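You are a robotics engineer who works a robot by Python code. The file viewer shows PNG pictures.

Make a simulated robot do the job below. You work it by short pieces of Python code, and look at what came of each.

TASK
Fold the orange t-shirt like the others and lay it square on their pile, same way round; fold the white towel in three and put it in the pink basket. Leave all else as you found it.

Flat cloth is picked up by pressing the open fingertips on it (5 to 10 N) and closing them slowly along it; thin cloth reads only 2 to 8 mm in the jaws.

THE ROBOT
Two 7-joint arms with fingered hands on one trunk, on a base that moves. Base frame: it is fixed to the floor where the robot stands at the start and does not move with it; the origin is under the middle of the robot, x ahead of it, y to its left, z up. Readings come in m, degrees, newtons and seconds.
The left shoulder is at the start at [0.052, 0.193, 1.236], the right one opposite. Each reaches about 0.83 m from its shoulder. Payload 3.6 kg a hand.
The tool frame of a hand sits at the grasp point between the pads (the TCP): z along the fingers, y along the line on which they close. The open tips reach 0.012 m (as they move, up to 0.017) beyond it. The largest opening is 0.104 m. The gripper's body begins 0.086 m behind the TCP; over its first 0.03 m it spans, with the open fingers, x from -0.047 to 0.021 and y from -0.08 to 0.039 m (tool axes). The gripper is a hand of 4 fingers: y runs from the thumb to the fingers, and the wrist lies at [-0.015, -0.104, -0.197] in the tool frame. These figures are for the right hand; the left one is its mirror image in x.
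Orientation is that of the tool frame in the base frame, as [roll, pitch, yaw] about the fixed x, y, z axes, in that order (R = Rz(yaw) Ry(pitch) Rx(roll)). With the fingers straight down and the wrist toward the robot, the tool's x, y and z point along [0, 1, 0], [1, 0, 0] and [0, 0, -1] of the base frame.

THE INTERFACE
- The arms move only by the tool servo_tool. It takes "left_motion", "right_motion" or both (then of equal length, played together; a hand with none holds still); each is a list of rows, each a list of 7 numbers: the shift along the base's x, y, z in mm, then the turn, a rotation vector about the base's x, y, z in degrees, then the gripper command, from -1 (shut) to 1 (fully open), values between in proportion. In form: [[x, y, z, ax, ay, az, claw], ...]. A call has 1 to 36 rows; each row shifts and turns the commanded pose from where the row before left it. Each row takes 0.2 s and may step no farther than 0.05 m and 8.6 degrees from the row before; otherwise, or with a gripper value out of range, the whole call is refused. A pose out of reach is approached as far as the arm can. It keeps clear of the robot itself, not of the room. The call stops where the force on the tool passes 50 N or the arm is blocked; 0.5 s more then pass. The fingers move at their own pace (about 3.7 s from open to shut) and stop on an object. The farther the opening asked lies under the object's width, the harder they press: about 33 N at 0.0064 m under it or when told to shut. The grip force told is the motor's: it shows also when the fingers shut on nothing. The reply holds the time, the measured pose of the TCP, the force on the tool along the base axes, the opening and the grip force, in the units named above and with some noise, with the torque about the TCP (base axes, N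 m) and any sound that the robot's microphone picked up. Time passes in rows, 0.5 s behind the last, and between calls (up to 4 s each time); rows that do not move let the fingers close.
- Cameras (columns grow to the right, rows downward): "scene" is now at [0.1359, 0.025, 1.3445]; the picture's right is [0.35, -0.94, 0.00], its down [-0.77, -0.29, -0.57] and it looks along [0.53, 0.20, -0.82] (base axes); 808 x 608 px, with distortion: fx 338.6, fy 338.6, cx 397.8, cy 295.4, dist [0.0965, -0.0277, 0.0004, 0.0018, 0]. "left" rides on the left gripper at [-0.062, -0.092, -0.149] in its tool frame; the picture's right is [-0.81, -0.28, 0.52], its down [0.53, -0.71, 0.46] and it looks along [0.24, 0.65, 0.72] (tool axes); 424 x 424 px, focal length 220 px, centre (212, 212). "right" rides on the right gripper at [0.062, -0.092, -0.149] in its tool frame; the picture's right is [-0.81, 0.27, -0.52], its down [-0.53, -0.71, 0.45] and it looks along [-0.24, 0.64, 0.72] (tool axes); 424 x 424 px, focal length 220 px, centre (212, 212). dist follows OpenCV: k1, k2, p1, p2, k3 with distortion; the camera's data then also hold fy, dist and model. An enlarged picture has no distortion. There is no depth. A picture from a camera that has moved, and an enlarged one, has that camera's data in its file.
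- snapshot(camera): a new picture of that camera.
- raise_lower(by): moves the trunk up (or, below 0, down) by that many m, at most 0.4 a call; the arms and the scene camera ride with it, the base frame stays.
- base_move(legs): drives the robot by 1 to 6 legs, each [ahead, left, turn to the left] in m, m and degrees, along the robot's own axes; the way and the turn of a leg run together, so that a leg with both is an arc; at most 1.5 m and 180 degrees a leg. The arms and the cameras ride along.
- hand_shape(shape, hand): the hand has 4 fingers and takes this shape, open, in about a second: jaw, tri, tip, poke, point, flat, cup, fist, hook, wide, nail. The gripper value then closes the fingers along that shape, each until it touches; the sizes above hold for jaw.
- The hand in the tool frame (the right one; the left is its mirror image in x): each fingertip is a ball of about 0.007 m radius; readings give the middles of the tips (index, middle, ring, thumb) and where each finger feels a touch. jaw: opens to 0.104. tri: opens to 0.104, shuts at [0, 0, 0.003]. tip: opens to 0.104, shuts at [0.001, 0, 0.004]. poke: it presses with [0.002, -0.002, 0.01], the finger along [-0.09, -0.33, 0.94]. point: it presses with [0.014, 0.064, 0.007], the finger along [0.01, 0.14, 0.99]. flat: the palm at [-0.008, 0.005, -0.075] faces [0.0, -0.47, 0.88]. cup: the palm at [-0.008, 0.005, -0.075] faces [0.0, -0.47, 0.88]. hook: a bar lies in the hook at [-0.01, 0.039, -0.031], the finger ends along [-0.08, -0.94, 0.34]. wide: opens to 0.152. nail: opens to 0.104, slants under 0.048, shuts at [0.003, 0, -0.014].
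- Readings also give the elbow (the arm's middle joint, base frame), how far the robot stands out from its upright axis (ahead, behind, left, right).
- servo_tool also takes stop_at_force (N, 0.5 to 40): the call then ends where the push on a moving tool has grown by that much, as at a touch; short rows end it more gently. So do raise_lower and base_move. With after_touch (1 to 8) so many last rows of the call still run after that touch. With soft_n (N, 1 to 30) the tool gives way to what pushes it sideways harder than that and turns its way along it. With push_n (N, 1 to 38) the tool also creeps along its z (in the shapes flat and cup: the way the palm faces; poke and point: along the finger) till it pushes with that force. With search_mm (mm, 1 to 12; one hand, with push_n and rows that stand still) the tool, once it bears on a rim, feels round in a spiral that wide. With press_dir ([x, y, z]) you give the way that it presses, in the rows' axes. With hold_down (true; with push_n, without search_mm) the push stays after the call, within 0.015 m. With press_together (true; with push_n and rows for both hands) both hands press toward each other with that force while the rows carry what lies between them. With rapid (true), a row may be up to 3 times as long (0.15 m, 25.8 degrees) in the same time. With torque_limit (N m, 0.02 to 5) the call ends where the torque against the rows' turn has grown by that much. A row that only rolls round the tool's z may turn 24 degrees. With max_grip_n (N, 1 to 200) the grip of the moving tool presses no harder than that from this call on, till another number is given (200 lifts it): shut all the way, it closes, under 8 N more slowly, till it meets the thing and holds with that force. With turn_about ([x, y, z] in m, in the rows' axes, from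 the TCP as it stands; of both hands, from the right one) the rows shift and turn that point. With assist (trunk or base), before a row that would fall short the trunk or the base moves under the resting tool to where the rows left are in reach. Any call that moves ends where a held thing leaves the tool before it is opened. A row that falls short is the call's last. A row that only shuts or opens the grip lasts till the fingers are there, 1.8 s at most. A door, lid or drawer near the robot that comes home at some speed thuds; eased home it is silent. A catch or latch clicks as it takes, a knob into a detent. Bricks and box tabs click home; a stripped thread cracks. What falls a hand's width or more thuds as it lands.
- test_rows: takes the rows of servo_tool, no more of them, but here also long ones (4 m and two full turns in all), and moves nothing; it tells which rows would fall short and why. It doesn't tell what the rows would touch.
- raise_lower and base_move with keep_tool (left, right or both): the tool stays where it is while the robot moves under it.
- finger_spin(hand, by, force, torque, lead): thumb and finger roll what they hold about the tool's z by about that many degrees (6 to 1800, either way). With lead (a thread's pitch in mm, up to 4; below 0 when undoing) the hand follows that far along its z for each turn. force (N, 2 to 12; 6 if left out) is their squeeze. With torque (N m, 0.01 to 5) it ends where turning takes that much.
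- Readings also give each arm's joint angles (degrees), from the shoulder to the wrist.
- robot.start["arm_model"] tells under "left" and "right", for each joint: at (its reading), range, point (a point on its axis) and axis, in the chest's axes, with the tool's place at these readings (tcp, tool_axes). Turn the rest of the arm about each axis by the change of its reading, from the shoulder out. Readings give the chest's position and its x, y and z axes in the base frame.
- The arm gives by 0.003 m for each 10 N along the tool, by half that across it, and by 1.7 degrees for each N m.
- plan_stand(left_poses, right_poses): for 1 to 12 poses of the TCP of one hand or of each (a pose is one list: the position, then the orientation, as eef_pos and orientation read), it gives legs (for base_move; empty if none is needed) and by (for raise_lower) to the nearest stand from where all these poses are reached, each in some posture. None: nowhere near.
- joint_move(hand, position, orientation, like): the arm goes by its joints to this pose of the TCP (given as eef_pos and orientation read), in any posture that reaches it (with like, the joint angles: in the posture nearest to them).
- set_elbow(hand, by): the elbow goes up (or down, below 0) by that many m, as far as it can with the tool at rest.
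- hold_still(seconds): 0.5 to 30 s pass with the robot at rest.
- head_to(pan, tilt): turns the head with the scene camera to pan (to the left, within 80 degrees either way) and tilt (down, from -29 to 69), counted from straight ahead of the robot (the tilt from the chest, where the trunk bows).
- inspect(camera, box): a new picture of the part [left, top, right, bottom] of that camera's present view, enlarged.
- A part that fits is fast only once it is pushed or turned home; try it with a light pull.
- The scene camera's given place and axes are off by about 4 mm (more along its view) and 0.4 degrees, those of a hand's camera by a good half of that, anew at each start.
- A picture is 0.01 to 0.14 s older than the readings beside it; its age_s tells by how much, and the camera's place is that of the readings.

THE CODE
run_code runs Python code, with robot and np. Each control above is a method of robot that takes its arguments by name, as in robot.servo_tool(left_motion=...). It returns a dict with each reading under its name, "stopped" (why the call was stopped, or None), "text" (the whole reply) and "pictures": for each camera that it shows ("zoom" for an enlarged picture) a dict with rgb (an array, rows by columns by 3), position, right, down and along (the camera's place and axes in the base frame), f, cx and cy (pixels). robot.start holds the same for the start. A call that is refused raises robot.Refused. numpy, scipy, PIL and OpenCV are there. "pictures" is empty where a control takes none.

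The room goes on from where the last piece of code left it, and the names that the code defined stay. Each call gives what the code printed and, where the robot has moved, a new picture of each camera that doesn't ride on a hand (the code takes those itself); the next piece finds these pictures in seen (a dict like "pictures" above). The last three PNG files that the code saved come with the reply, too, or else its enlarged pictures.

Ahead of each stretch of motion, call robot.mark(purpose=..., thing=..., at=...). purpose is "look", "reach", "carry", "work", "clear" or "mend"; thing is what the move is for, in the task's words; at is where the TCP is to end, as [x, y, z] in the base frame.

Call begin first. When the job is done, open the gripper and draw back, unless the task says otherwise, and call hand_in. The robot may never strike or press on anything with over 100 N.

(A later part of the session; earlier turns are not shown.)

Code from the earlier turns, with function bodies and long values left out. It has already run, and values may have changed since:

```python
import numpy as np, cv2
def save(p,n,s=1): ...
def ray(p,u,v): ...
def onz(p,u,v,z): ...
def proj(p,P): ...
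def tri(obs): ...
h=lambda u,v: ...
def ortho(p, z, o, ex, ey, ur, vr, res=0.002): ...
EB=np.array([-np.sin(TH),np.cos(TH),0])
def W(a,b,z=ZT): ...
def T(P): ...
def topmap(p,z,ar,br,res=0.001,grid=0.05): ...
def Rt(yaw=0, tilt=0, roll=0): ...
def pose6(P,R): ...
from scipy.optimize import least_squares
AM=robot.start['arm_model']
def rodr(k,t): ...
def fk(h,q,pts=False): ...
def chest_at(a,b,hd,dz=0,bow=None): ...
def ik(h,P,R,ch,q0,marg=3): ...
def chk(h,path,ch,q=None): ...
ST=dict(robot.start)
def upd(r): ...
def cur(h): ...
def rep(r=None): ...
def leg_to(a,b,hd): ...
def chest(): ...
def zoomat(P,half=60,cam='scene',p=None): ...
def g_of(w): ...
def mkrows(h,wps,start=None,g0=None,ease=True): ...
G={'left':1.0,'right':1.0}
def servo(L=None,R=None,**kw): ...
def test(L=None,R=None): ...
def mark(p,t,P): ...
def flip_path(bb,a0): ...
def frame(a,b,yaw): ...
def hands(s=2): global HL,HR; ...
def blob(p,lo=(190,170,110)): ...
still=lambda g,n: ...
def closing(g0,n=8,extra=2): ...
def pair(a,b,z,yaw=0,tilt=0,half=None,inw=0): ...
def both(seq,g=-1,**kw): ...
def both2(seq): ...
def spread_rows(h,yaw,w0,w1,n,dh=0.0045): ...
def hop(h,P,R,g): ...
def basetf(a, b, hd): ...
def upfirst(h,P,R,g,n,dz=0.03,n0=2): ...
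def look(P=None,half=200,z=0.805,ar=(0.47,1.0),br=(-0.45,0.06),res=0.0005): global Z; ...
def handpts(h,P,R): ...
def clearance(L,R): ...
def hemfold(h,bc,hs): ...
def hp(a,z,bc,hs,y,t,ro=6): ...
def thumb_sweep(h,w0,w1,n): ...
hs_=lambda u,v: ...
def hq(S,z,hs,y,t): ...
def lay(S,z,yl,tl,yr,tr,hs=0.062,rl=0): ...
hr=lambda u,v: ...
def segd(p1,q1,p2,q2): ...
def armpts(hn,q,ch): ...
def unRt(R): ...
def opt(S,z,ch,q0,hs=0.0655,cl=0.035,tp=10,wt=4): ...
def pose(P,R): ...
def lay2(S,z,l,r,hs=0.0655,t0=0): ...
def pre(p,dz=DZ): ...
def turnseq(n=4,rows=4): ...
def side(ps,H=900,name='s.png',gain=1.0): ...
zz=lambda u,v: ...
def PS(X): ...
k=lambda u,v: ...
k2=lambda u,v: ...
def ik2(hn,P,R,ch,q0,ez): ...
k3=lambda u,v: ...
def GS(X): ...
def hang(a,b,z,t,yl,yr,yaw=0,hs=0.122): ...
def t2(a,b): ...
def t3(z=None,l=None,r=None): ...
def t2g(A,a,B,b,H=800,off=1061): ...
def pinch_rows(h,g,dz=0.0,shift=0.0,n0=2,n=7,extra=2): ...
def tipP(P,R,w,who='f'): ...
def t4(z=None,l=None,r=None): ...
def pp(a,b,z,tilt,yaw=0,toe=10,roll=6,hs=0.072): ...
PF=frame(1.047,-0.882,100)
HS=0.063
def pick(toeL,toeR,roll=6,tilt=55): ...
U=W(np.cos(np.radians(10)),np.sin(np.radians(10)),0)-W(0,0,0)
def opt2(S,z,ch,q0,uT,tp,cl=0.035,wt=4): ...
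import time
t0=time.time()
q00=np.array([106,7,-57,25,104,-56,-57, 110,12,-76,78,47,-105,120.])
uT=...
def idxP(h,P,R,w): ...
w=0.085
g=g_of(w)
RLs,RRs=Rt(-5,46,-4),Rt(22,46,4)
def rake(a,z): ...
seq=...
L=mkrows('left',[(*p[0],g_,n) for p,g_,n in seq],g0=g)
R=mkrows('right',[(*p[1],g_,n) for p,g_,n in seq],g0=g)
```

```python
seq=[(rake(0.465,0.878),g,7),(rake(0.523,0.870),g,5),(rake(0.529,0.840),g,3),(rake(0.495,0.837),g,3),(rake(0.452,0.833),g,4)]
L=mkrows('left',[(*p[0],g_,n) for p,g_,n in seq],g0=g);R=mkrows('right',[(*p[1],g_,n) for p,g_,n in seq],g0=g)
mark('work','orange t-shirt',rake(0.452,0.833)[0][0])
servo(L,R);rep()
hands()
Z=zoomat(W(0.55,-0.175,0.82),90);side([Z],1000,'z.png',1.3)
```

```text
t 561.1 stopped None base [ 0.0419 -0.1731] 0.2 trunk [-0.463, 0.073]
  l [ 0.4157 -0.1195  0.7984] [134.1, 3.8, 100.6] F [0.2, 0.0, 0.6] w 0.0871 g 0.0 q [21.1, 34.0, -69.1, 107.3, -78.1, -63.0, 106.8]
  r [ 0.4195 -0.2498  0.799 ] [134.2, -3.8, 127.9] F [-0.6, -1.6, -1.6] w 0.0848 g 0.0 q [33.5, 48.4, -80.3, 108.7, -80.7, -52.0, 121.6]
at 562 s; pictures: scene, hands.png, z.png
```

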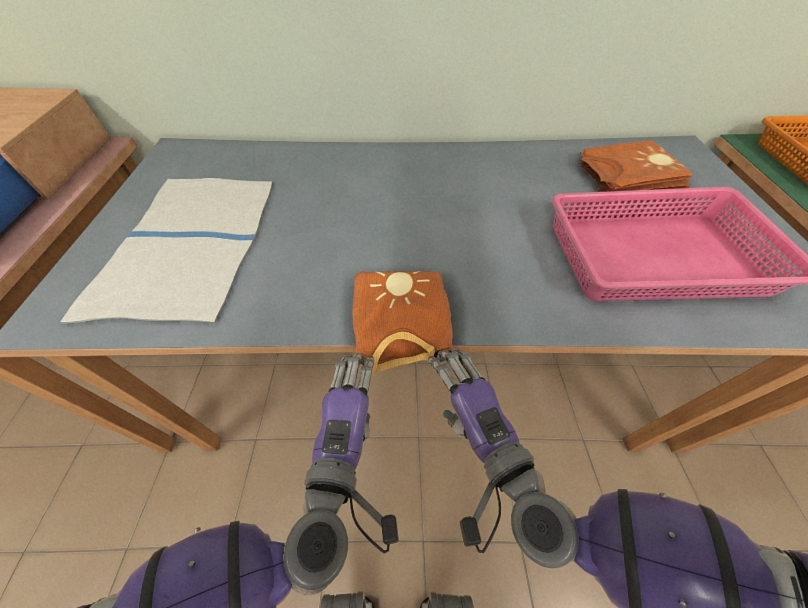

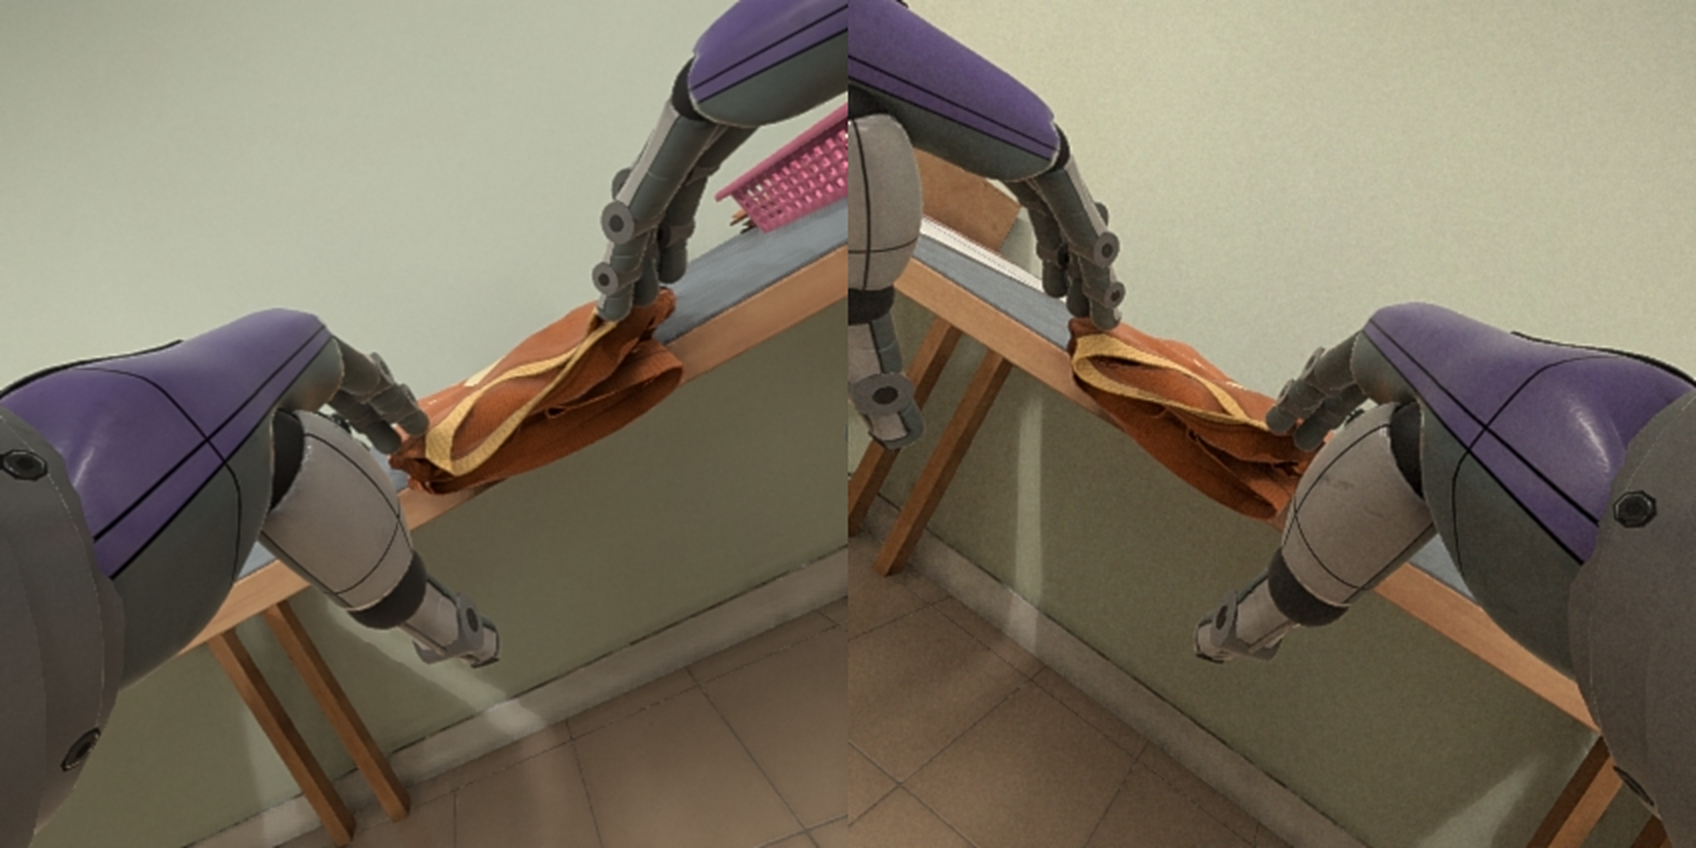

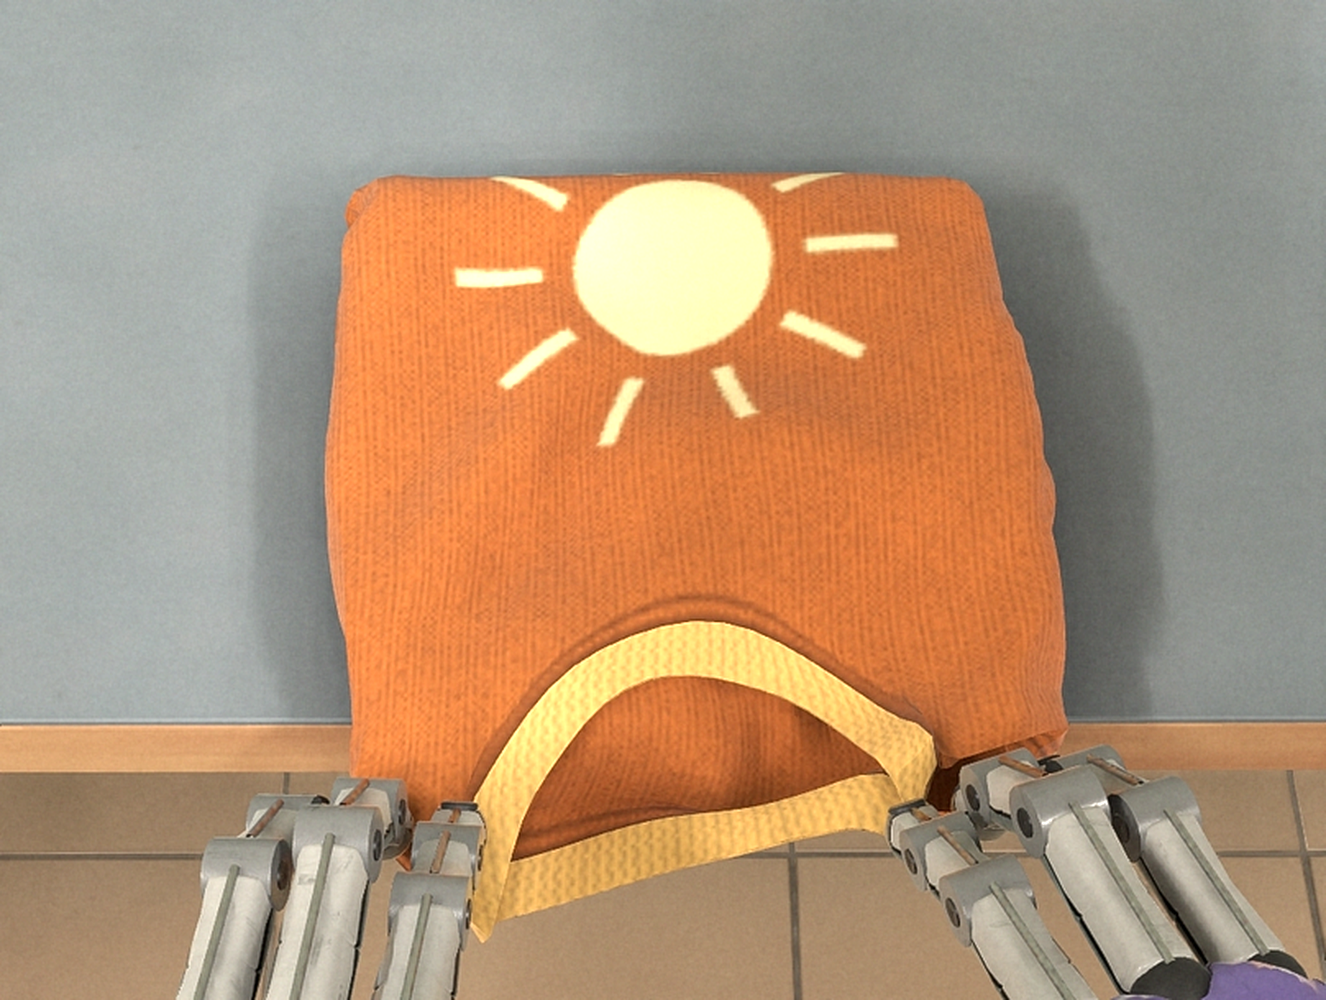

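```python
ZL=robot.inspect(camera='left',box=[190,120,360,290])['pictures']['zoom']
ZR=robot.inspect(camera='right',box=[90,130,260,300])['pictures']['zoom']
side([ZL,ZR],848,'s.png',1.6)
Zs=zoomat(W(0.49,-0.23,0.82),35);side([Zs],800,'z.png',1.4)
print('R tip',t4((932,738),(596,308),(1238,400)))
print('L tip',t4((482,938),(450,476),(1076,376)))
print('R shoulder',t4((1068,735),(672,290),None))
print('neck',t4((700,622),(545,358),(1175,352)))
```

```text
R tip (array([ 0.466, -0.223,  0.834]), [0.0139, 0.0063, 0.0188])
L tip (array([ 0.442, -0.131,  0.8  ]), [0.0006, 0.0018, 0.0017])
R shoulder (array([ 0.482, -0.27 ,  0.823]), [0.0008, 0.0008])
neck (array([ 0.488, -0.18 ,  0.833]), [0.0165, 0.0229, 0.0254])
at 562 s; pictures: s.png, z.png
```

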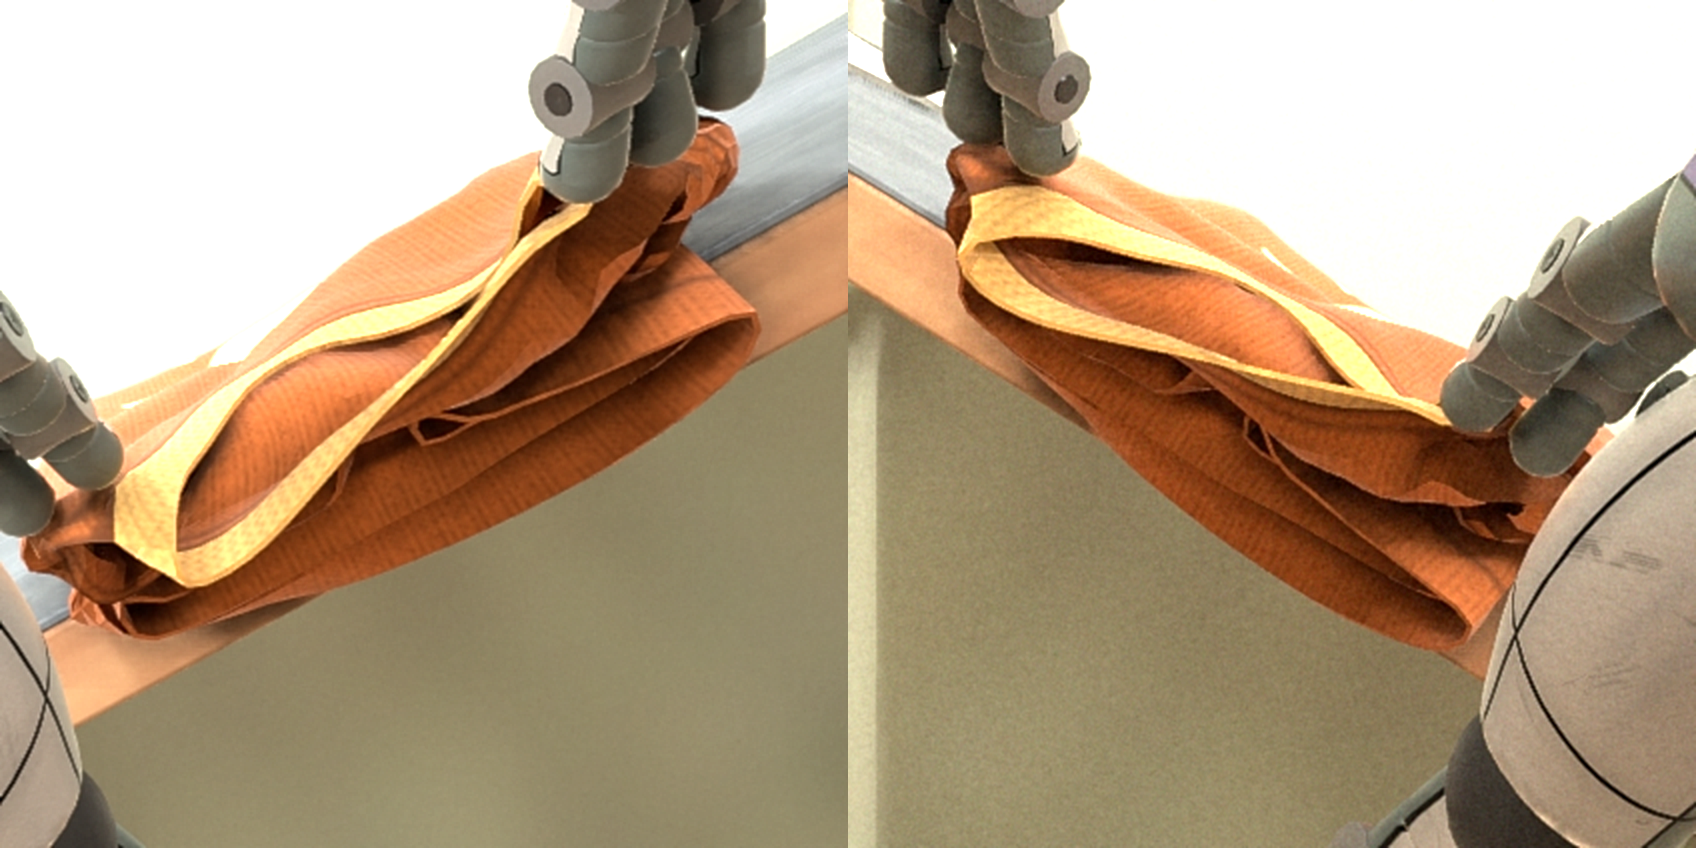

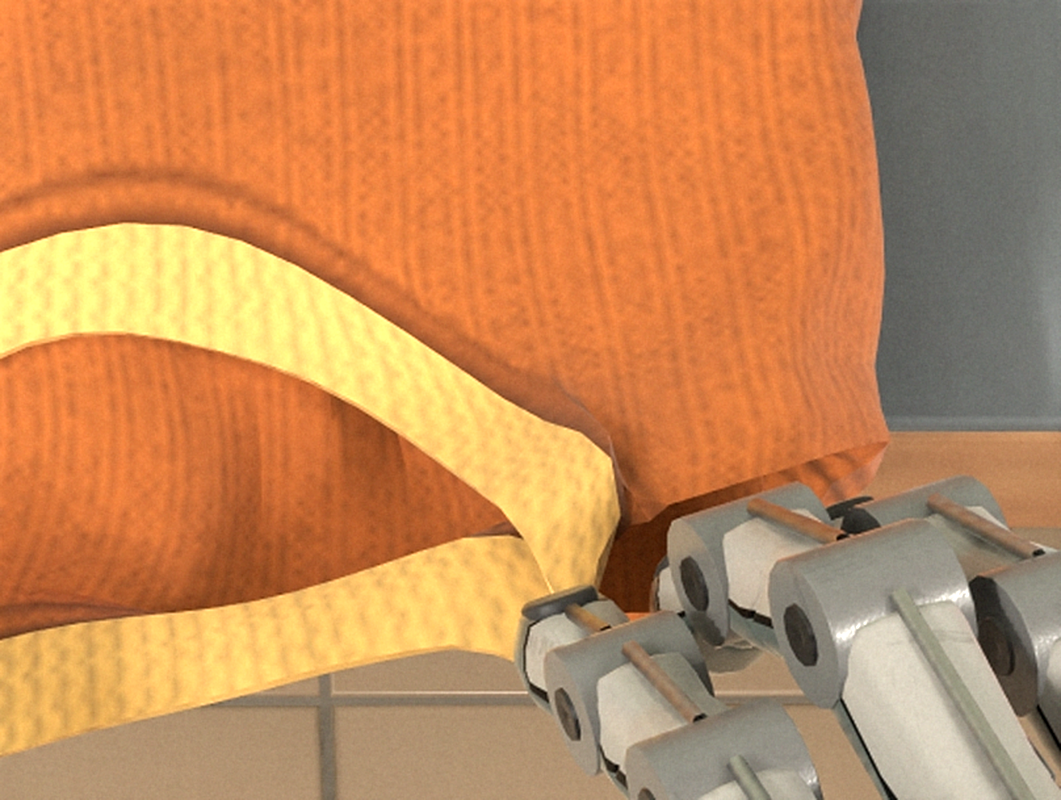

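```python
w=0.072;g=g_of(w)
RLs,RRs=Rt(-4,52,-5),Rt(25,52,5)
def rk(a,z,w=w,RL_=None,RR_=None,bl=-0.128,br=-0.236):
    RL_=RLs if RL_ is None else RL_;RR_=RRs if RR_ is None else RR_
    return (idxP('left',W(a,bl,z),RL_,w),RL_),(idxP('right',W(a,br,z),RR_,w),RR_)
seq=[(rk(0.448,0.858),g,3),(rk(0.512,0.858),g,4),(rk(0.521,0.8155),g,4),(rk(0.505,0.8155),g,4)]
L,R=both2(seq)
print(clearance(L,R))
for p,_,_ in seq:
    print([T(p[i][0]+p[i][1]@np.array([0,-(w+0.0145)/2,0.002])).round(3) for i in (0,1)])
mark('reach','orange t-shirt',seq[-1][0][0][0])
servo(L,R);rep()
ZL=robot.inspect(camera='left',box=[170,130,370,330])['pictures']['zoom']
ZR=robot.inspect(camera='right',box=[70,130,270,330])['pictures']['zoom']
side([ZL,ZR],848,'s.png',1.6)
Z=zoomat(W(0.55,-0.175,0.82),90);side([Z],1000,'z.png',1.3)
```

```text
[0.052 0.054 0.055 0.056 0.056 0.056 0.056 0.056 0.056 0.056 0.056 0.056 0.056 0.056 0.056]
[array([ 0.394, -0.124,  0.79 ]), array([ 0.399, -0.259,  0.79 ])]
[array([ 0.458, -0.124,  0.79 ]), array([ 0.463, -0.259,  0.79 ])]
[array([ 0.467, -0.124,  0.748]), array([ 0.472, -0.259,  0.748])]
[array([ 0.451, -0.124,  0.748]), array([ 0.456, -0.259,  0.748])]
t 565.1 stopped None base [ 0.0419 -0.1731] 0.2 trunk [-0.463, 0.073]
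  l [ 0.4763 -0.1233  0.7838] [127.9, 5.1, 101.9] F [0.7, 0.0, 2.8] w 0.0719 g 0.1 q [27.3, 27.6, -67.7, 92.3, -84.2, -61.2, 118.3]
  r [ 0.4811 -0.2503  0.7839] [127.6, -4.8, 131.0] F [0.2, -1.8, 2.1] w 0.0718 g 0.0 q [40.2, 42.8, -80.6, 92.2, -93.2, -49.5, 140.9]
at 566 s; pictures: scene, s.png, z.png
```

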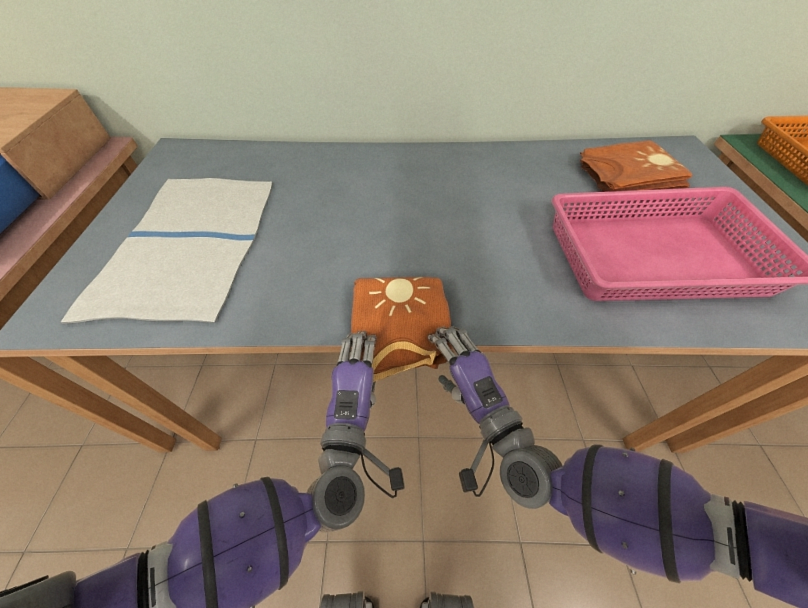

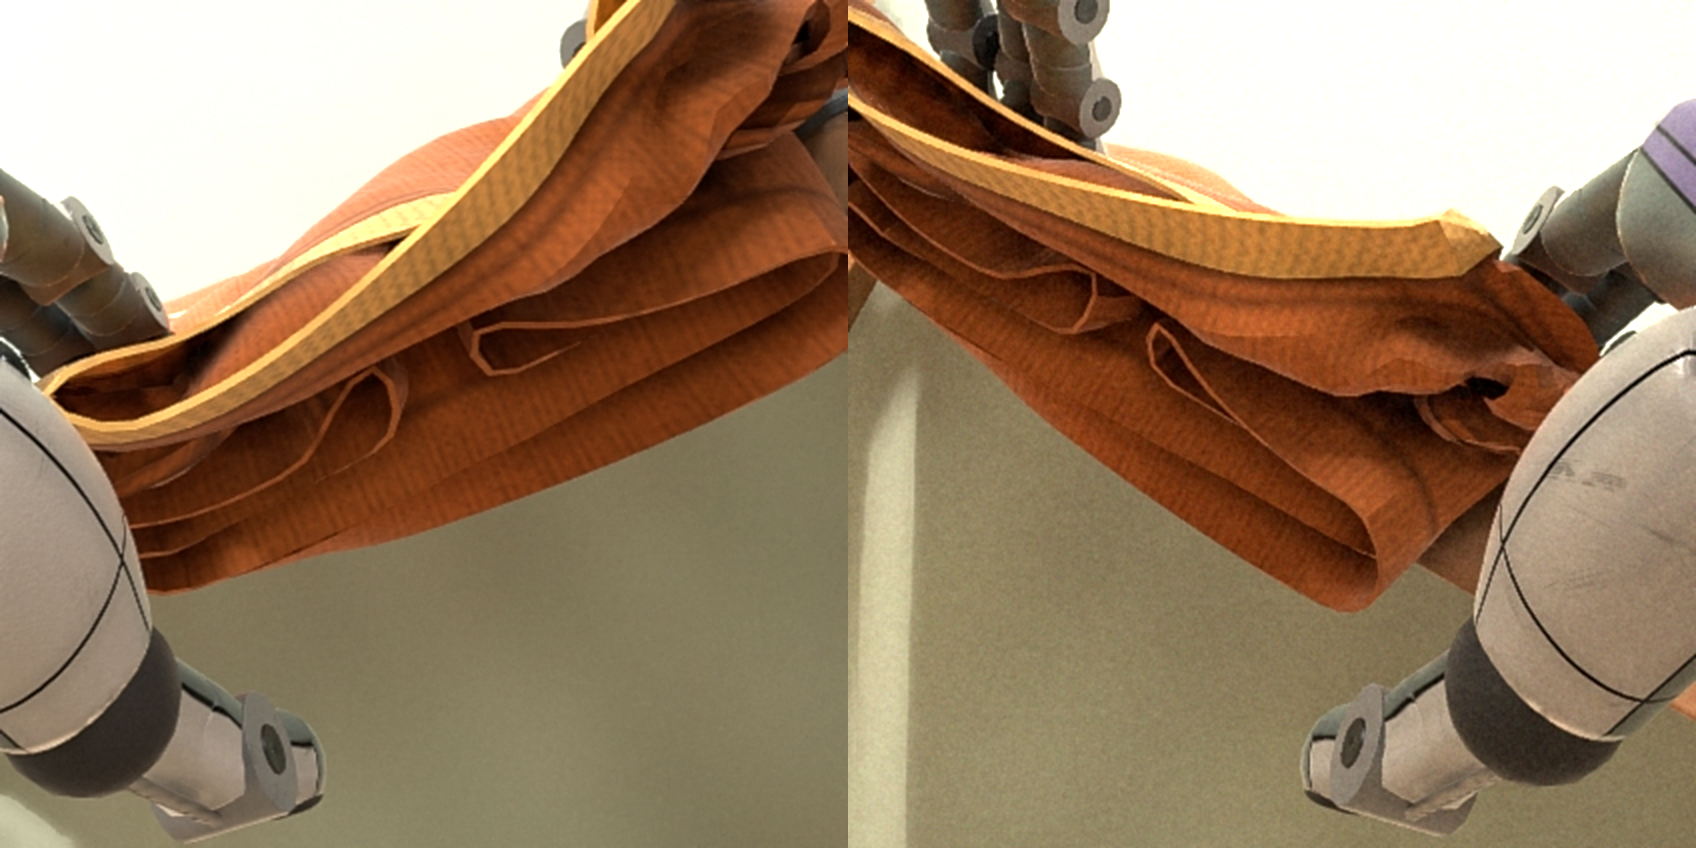

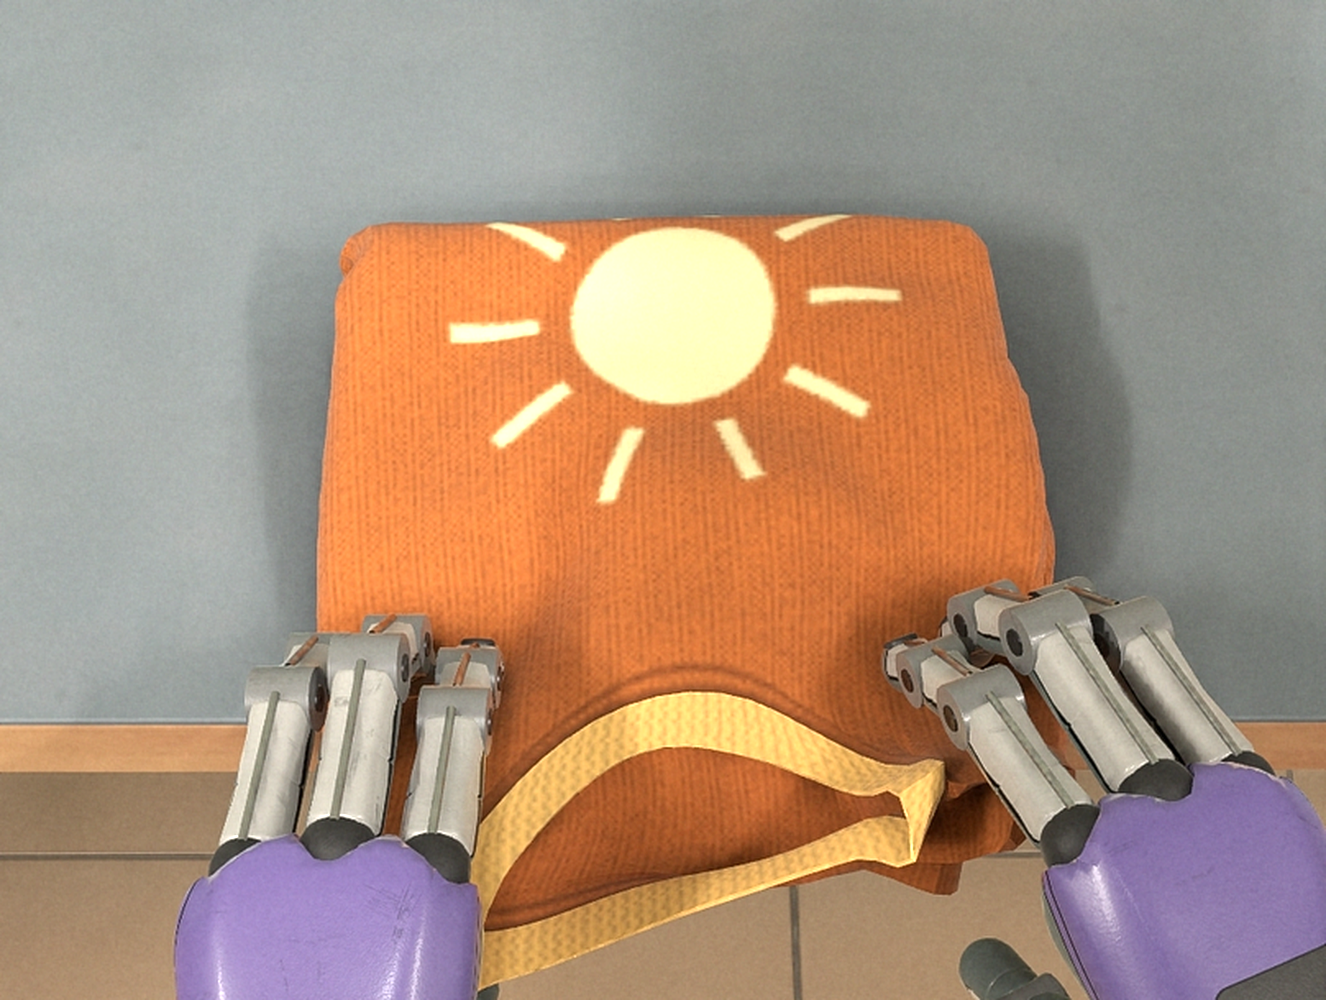

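```python
import inspect as _i
rep()
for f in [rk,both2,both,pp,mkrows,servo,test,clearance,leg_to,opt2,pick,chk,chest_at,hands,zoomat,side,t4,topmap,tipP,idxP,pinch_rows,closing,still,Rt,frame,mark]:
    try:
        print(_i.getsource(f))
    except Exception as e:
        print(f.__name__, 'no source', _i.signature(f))
```

```text
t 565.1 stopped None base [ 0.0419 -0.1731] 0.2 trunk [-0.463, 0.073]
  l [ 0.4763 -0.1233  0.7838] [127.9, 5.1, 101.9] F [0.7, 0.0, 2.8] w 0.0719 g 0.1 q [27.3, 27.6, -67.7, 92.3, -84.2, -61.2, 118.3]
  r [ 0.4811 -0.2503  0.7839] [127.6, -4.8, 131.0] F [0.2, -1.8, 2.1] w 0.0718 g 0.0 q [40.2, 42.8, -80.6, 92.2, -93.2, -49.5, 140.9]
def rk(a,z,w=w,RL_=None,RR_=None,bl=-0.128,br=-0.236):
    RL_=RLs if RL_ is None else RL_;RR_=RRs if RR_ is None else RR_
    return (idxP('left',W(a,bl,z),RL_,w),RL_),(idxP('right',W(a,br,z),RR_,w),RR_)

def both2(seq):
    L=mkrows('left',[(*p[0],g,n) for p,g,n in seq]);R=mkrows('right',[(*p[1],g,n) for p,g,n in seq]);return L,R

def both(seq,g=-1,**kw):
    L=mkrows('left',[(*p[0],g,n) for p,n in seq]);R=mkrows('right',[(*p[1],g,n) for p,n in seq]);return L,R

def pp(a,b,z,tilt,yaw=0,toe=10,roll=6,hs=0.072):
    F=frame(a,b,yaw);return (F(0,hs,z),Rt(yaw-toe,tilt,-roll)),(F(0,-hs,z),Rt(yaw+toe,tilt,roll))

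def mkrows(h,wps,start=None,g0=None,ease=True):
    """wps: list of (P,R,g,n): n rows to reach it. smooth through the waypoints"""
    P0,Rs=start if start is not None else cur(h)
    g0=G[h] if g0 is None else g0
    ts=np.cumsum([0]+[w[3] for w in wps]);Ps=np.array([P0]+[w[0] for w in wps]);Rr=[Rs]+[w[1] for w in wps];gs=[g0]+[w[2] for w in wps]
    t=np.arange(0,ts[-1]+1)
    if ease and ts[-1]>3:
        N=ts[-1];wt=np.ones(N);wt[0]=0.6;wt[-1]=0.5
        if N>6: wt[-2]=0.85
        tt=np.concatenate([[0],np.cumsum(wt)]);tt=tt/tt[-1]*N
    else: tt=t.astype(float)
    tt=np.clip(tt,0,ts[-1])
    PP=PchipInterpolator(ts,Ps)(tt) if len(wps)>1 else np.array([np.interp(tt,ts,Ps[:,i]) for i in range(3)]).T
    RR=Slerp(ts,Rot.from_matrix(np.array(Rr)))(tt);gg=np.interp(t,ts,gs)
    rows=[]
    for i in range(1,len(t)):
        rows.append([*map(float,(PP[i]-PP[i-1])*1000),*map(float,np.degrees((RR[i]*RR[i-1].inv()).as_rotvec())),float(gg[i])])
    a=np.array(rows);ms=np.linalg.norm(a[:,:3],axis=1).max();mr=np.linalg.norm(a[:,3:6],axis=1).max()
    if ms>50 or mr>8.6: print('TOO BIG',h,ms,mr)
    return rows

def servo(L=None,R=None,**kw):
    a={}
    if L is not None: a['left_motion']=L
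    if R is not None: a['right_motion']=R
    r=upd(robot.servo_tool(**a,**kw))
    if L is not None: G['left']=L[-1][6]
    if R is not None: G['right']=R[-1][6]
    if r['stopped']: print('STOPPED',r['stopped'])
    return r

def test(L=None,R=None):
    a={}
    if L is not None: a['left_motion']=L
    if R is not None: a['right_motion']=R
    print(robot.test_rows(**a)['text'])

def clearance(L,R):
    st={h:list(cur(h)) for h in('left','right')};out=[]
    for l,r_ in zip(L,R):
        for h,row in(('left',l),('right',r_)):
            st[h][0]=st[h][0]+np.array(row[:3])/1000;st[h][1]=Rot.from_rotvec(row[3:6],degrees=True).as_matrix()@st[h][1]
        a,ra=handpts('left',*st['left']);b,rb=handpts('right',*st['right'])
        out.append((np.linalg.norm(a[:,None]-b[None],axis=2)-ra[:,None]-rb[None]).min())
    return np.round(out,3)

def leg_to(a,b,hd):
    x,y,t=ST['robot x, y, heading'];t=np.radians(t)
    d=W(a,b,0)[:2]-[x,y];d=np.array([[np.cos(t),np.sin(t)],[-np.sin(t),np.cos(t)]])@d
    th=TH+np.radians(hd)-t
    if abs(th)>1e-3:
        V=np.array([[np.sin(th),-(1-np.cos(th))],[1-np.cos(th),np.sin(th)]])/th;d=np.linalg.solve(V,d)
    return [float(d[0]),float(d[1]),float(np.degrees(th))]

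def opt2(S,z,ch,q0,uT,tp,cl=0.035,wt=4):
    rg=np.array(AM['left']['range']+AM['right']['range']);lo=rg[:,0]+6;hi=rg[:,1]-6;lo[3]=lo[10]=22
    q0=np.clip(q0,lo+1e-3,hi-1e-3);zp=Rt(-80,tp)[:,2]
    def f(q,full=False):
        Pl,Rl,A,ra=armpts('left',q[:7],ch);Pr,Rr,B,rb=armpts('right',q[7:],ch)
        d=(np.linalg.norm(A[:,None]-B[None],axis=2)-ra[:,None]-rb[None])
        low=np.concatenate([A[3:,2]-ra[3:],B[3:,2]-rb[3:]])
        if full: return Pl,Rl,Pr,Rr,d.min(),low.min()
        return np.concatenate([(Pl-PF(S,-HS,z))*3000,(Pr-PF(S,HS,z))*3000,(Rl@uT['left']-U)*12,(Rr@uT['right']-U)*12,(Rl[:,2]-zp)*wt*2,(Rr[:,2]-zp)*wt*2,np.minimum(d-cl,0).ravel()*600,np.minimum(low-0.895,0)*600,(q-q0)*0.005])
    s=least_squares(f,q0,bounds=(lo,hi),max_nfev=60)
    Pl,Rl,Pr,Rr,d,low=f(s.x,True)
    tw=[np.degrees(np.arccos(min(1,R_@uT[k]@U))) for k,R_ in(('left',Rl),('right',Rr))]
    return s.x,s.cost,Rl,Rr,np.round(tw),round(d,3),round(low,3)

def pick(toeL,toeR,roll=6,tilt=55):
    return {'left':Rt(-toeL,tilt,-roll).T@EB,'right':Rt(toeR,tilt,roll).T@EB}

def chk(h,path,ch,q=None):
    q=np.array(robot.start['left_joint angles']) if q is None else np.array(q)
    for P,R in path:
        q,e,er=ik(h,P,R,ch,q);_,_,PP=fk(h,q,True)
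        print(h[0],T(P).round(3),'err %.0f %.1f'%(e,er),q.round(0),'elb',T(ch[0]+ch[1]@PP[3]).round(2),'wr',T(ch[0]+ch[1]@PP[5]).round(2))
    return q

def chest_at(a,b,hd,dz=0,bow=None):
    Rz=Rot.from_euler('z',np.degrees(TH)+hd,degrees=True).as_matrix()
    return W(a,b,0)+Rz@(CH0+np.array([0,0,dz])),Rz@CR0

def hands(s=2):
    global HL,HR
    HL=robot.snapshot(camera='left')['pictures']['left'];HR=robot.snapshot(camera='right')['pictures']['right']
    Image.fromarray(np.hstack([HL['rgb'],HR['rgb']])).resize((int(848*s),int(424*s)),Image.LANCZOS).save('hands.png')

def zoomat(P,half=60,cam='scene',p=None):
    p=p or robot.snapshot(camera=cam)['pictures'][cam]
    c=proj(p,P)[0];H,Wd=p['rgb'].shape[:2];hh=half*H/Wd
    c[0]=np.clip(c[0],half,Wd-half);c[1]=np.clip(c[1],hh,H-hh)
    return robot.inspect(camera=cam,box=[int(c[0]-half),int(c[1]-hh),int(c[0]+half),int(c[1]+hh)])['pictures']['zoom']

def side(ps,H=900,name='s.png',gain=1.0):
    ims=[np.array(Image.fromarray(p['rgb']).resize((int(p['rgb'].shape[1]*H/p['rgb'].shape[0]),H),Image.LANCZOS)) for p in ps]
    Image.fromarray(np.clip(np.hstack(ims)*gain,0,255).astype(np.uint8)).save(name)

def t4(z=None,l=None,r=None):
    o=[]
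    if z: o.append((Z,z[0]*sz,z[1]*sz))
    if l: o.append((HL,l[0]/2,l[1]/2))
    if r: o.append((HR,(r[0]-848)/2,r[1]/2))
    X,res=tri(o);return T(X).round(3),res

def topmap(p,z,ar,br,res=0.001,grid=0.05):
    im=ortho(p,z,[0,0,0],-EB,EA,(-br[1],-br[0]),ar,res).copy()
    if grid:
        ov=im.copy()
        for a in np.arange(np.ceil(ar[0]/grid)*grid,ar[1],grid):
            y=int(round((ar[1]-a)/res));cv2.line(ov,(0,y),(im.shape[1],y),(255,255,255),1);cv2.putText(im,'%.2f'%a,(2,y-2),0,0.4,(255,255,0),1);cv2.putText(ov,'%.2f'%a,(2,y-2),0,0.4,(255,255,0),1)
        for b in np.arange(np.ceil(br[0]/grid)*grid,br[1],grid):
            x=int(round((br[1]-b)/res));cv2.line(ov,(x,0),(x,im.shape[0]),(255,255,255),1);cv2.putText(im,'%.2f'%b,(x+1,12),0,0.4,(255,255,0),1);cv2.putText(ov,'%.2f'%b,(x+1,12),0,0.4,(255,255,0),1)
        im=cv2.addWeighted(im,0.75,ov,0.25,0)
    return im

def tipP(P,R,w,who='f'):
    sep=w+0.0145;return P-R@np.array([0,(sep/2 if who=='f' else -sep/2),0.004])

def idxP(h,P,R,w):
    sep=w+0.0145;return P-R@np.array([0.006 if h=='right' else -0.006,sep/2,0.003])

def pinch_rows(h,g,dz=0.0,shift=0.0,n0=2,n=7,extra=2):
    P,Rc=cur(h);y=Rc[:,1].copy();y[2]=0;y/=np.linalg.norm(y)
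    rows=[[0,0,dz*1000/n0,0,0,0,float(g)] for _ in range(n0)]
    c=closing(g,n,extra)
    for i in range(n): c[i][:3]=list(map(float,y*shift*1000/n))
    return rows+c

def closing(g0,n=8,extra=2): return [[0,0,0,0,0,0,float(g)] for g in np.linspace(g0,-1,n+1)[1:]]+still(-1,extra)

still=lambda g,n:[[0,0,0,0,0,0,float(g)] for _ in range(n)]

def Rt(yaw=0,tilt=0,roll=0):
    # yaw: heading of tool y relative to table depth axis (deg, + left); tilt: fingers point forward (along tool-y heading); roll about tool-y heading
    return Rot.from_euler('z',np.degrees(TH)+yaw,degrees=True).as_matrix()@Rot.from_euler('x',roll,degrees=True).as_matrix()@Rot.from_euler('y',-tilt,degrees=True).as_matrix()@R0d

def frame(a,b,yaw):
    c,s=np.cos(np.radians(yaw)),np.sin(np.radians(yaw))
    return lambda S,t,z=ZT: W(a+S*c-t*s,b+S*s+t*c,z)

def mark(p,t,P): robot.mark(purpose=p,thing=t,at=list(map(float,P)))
at 566 s; pictures: none, as the robot has not moved
```

```python
hands()
Z=zoomat(W(0.52,-0.18,0.81),110)
side([Z],900,'z.png')
S0=robot.snapshot(camera='scene')['pictures']['scene']
side([S0],900,'s.png')
print(ST.keys())
```

```text
dict_keys(['stopped', 'text', 'time_s', 'left_eef_pos', 'left_orientation', 'left_ft_force', 'left_wrist_torque', 'left_width', 'left_finger_force', 'left_shape', 'left_fingertips', 'left_joint angles', 'left_elbow', 'right_eef_pos', 'right_orientation', 'right_ft_force', 'right_wrist_torque', 'right_width', 'right_finger_force', 'right_shape', 'right_fingertips', 'right_joint angles', 'right_elbow', 'trunk travel left (down, up)', 'robot x, y, heading', 'stands out', 'chest position', 'chest axes', 'head pan, tilt', 'pictures', 'arm_model', "left joints allow a turn about the tool's z of", "right joints allow a turn about the tool's z of", 'left_mean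 force', 'right_mean force', 'stopped in row 5 (right hand)', 'stopped in row 10 (right hand)', 'left hand out of reach, approached as far as the arm can', 'left_touch', 'stopped in row 7 (right hand)', 'stopped in row 4 (left hand)', 'stopped in row 12 (left hand)'])
at 566 s; pictures: hands.png, z.png, s.png
```

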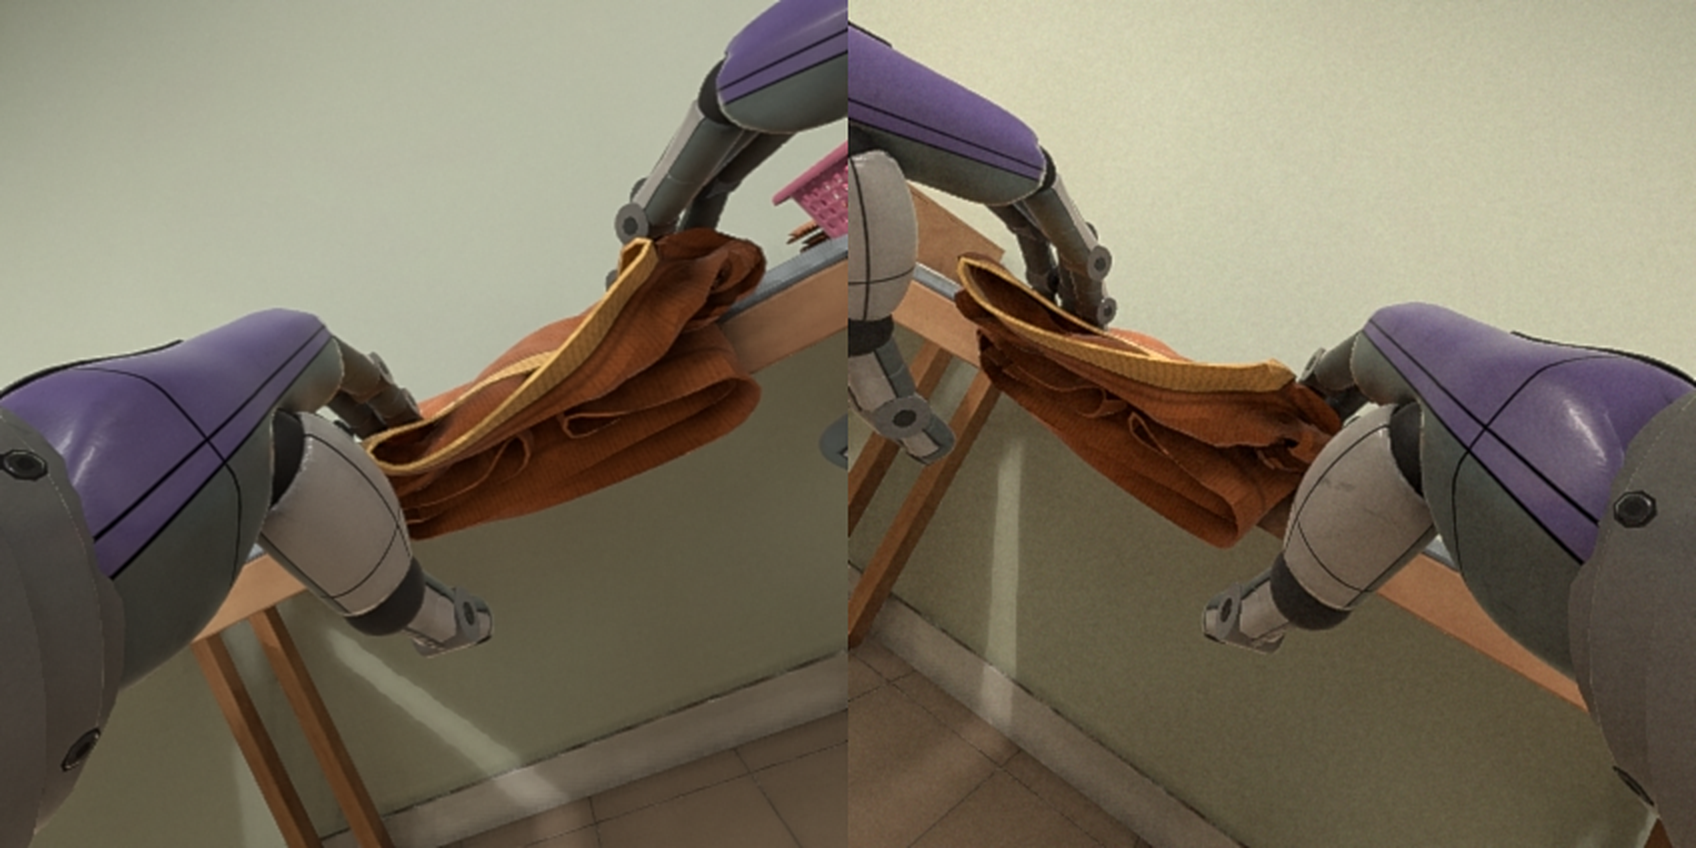

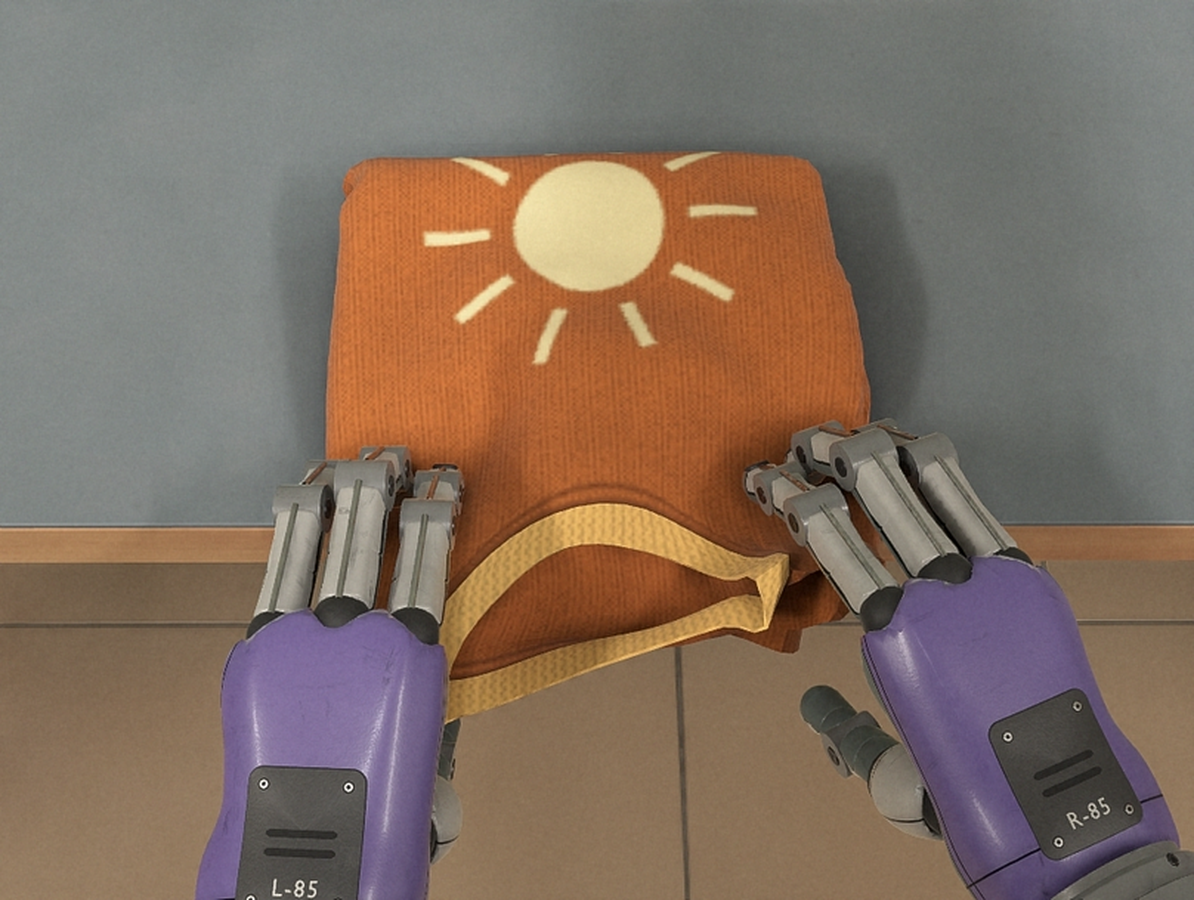

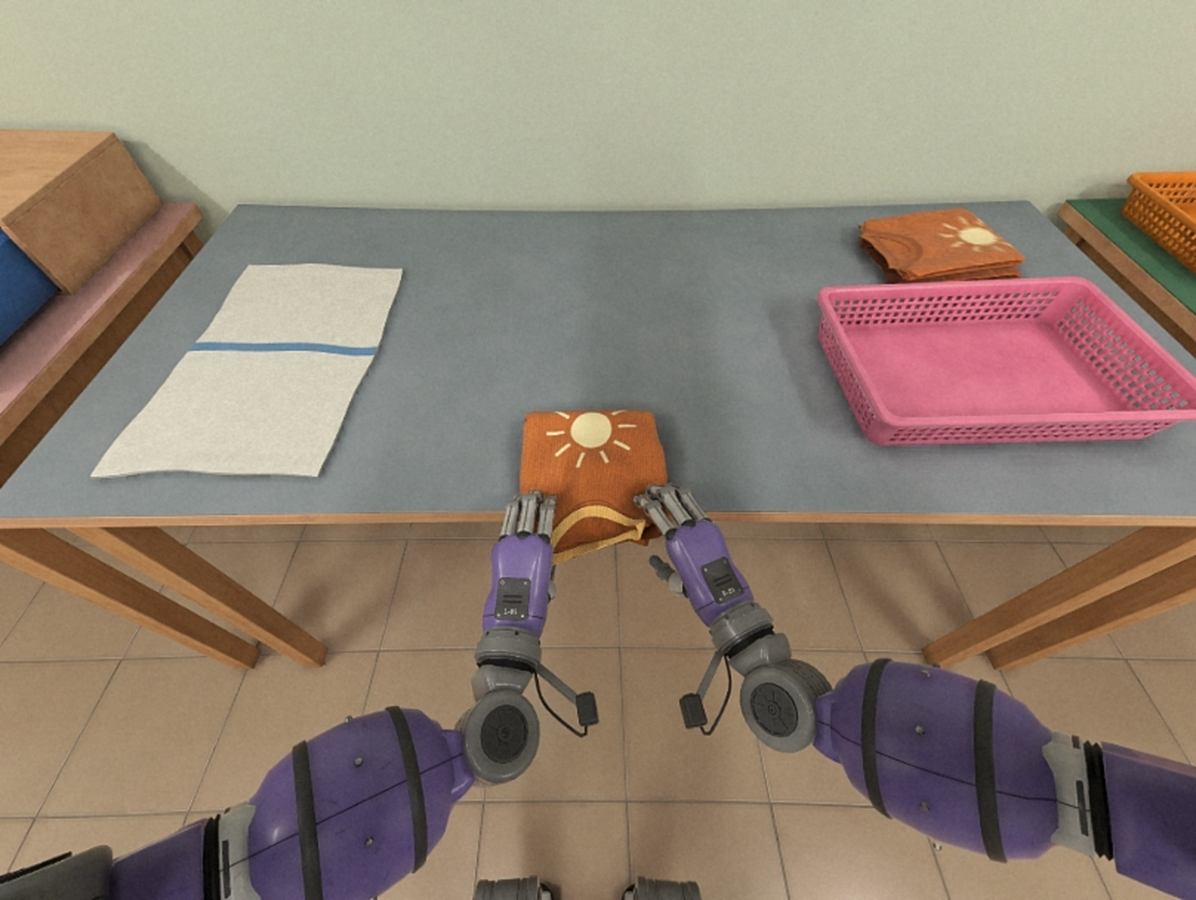

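```python
print('hem R corner',t4(None,(757,392),(1240,535)))
print('hem R corner2',t4(None,(745,420),(1232,545)))
print('hem R top',t4(None,(752,372),(1232,508)))
for h in('left','right'):
    print(h,[T(np.array(p)).round(3) for p in ST[h+'_fingertips']] if not isinstance(ST[h+'_fingertips'],dict) else {k:T(np.array(p)).round(3) for k,p in ST[h+'_fingertips'].items()})
for w_ in(0.072,0.05,0.035,0.02,0.01,0.004):
    (Pl,Rl),(Pr,Rr)=rk(0.505,0.8155,w_)
    print(w_,T(Pl+Rl@np.array([0,-(w_+0.0145)/2,0.003])).round(3),T(Pr+Rr@np.array([0,-(w_+0.0145)/2,0.003])).round(3))
print(G)
```

```text
hem R corner (array([ 0.466, -0.247,  0.772]), [0.0002, 0.0002])
hem R corner2 (array([ 0.478, -0.245,  0.763]), [0.0009, 0.0009])
hem R top (array([ 0.452, -0.242,  0.781]), [0.0001, 0.0001])
left [array([0.006, 0.043, 0.004]), array([0.023, 0.039, 0.004]), array([0.039, 0.035, 0.   ]), array([-0.012, -0.042,  0.002])]
right [array([0.018, 0.04 , 0.003]), array([0.001, 0.045, 0.004]), array([-0.014,  0.049, -0.   ]), array([-0.011, -0.043,  0.003])]
0.072 [ 0.452 -0.124  0.747] [ 0.457 -0.259  0.747]
0.05 [ 0.465 -0.124  0.764] [ 0.47  -0.254  0.764]
0.035 [ 0.475 -0.123  0.776] [ 0.478 -0.251  0.776]
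0.02 [ 0.484 -0.123  0.788] [ 0.487 -0.248  0.788]
0.01 [ 0.49  -0.123  0.796] [ 0.493 -0.246  0.796]
0.004 [ 0.494 -0.123  0.8  ] [ 0.497 -0.245  0.8  ]
{'left': 0.3846153846153846, 'right': 0.3846153846153846}
at 566 s; pictures: none, as the robot has not moved
```

```python
print('U',U,T(U))
HS=0.056
ch=chest_at(0.382,-0.69,-15,-0.10)
q=np.array(list(ST['left_joint angles'])+list(ST['right_joint angles']),float)
uT=pick(3,26)
for S,z,tp in[(0,1.01,10),(0.03,1.005,10),(0.10,0.955,20),(0.16,0.885,25),(0.175,0.868,30)]:
    q,c,Rl,Rr,tw,d,low=opt2(S,z,ch,q,uT,tp)
    print(S,z,round(c),np.round(unRt(Rl)),np.round(unRt(Rr)),tw,d,low,q.round(0))
```

```text
U [0.8996 0.4368 0.    ] [0.9848 0.1736 0.    ]
0 1.01 16 [-69.  36.   0.] [-63.  14.  16.] [14.  5.] 0.035 0.941 [ 109.   17.  -91.   39.  -26.   35.  110.   81.   -7.  -36.   80.  -21. -109.   76.]
0.03 1.005 9 [-74.  25.  -1.] [-67.   6.  18.] [8. 5.] 0.035 0.936 [ 112.   11.  -93.   22.  -31.   54.  113.   78.  -16.  -25.   78.  -29. -109.   72.]
0.1 0.955 6 [-79.  28.  -4.] [-62.  17.  16.] [3. 5.] 0.035 0.915 [ 106.   21.  -93.   27.  -24.   60.  102.   74.  -17.  -44.   75.  -31. -109.   84.]
0.16 0.885 7 [-78.  31.  -4.] [-61.  19.  16.] [4. 5.] 0.035 0.926 [ 101.   31. -100.   36.   -9.   56.   88.   78.  -17.  -66.   65.  -14. -109.  106.]
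0.175 0.868 7 [-77.  29.  -4.] [-54.  27.  14.] [4. 6.] 0.035 0.913 [ 103.   31. -113.   36.    3.   56.   84.   88.  -17.  -90.   62.    5. -108.  119.]
at 566 s; pictures: none, as the robot has not moved
```

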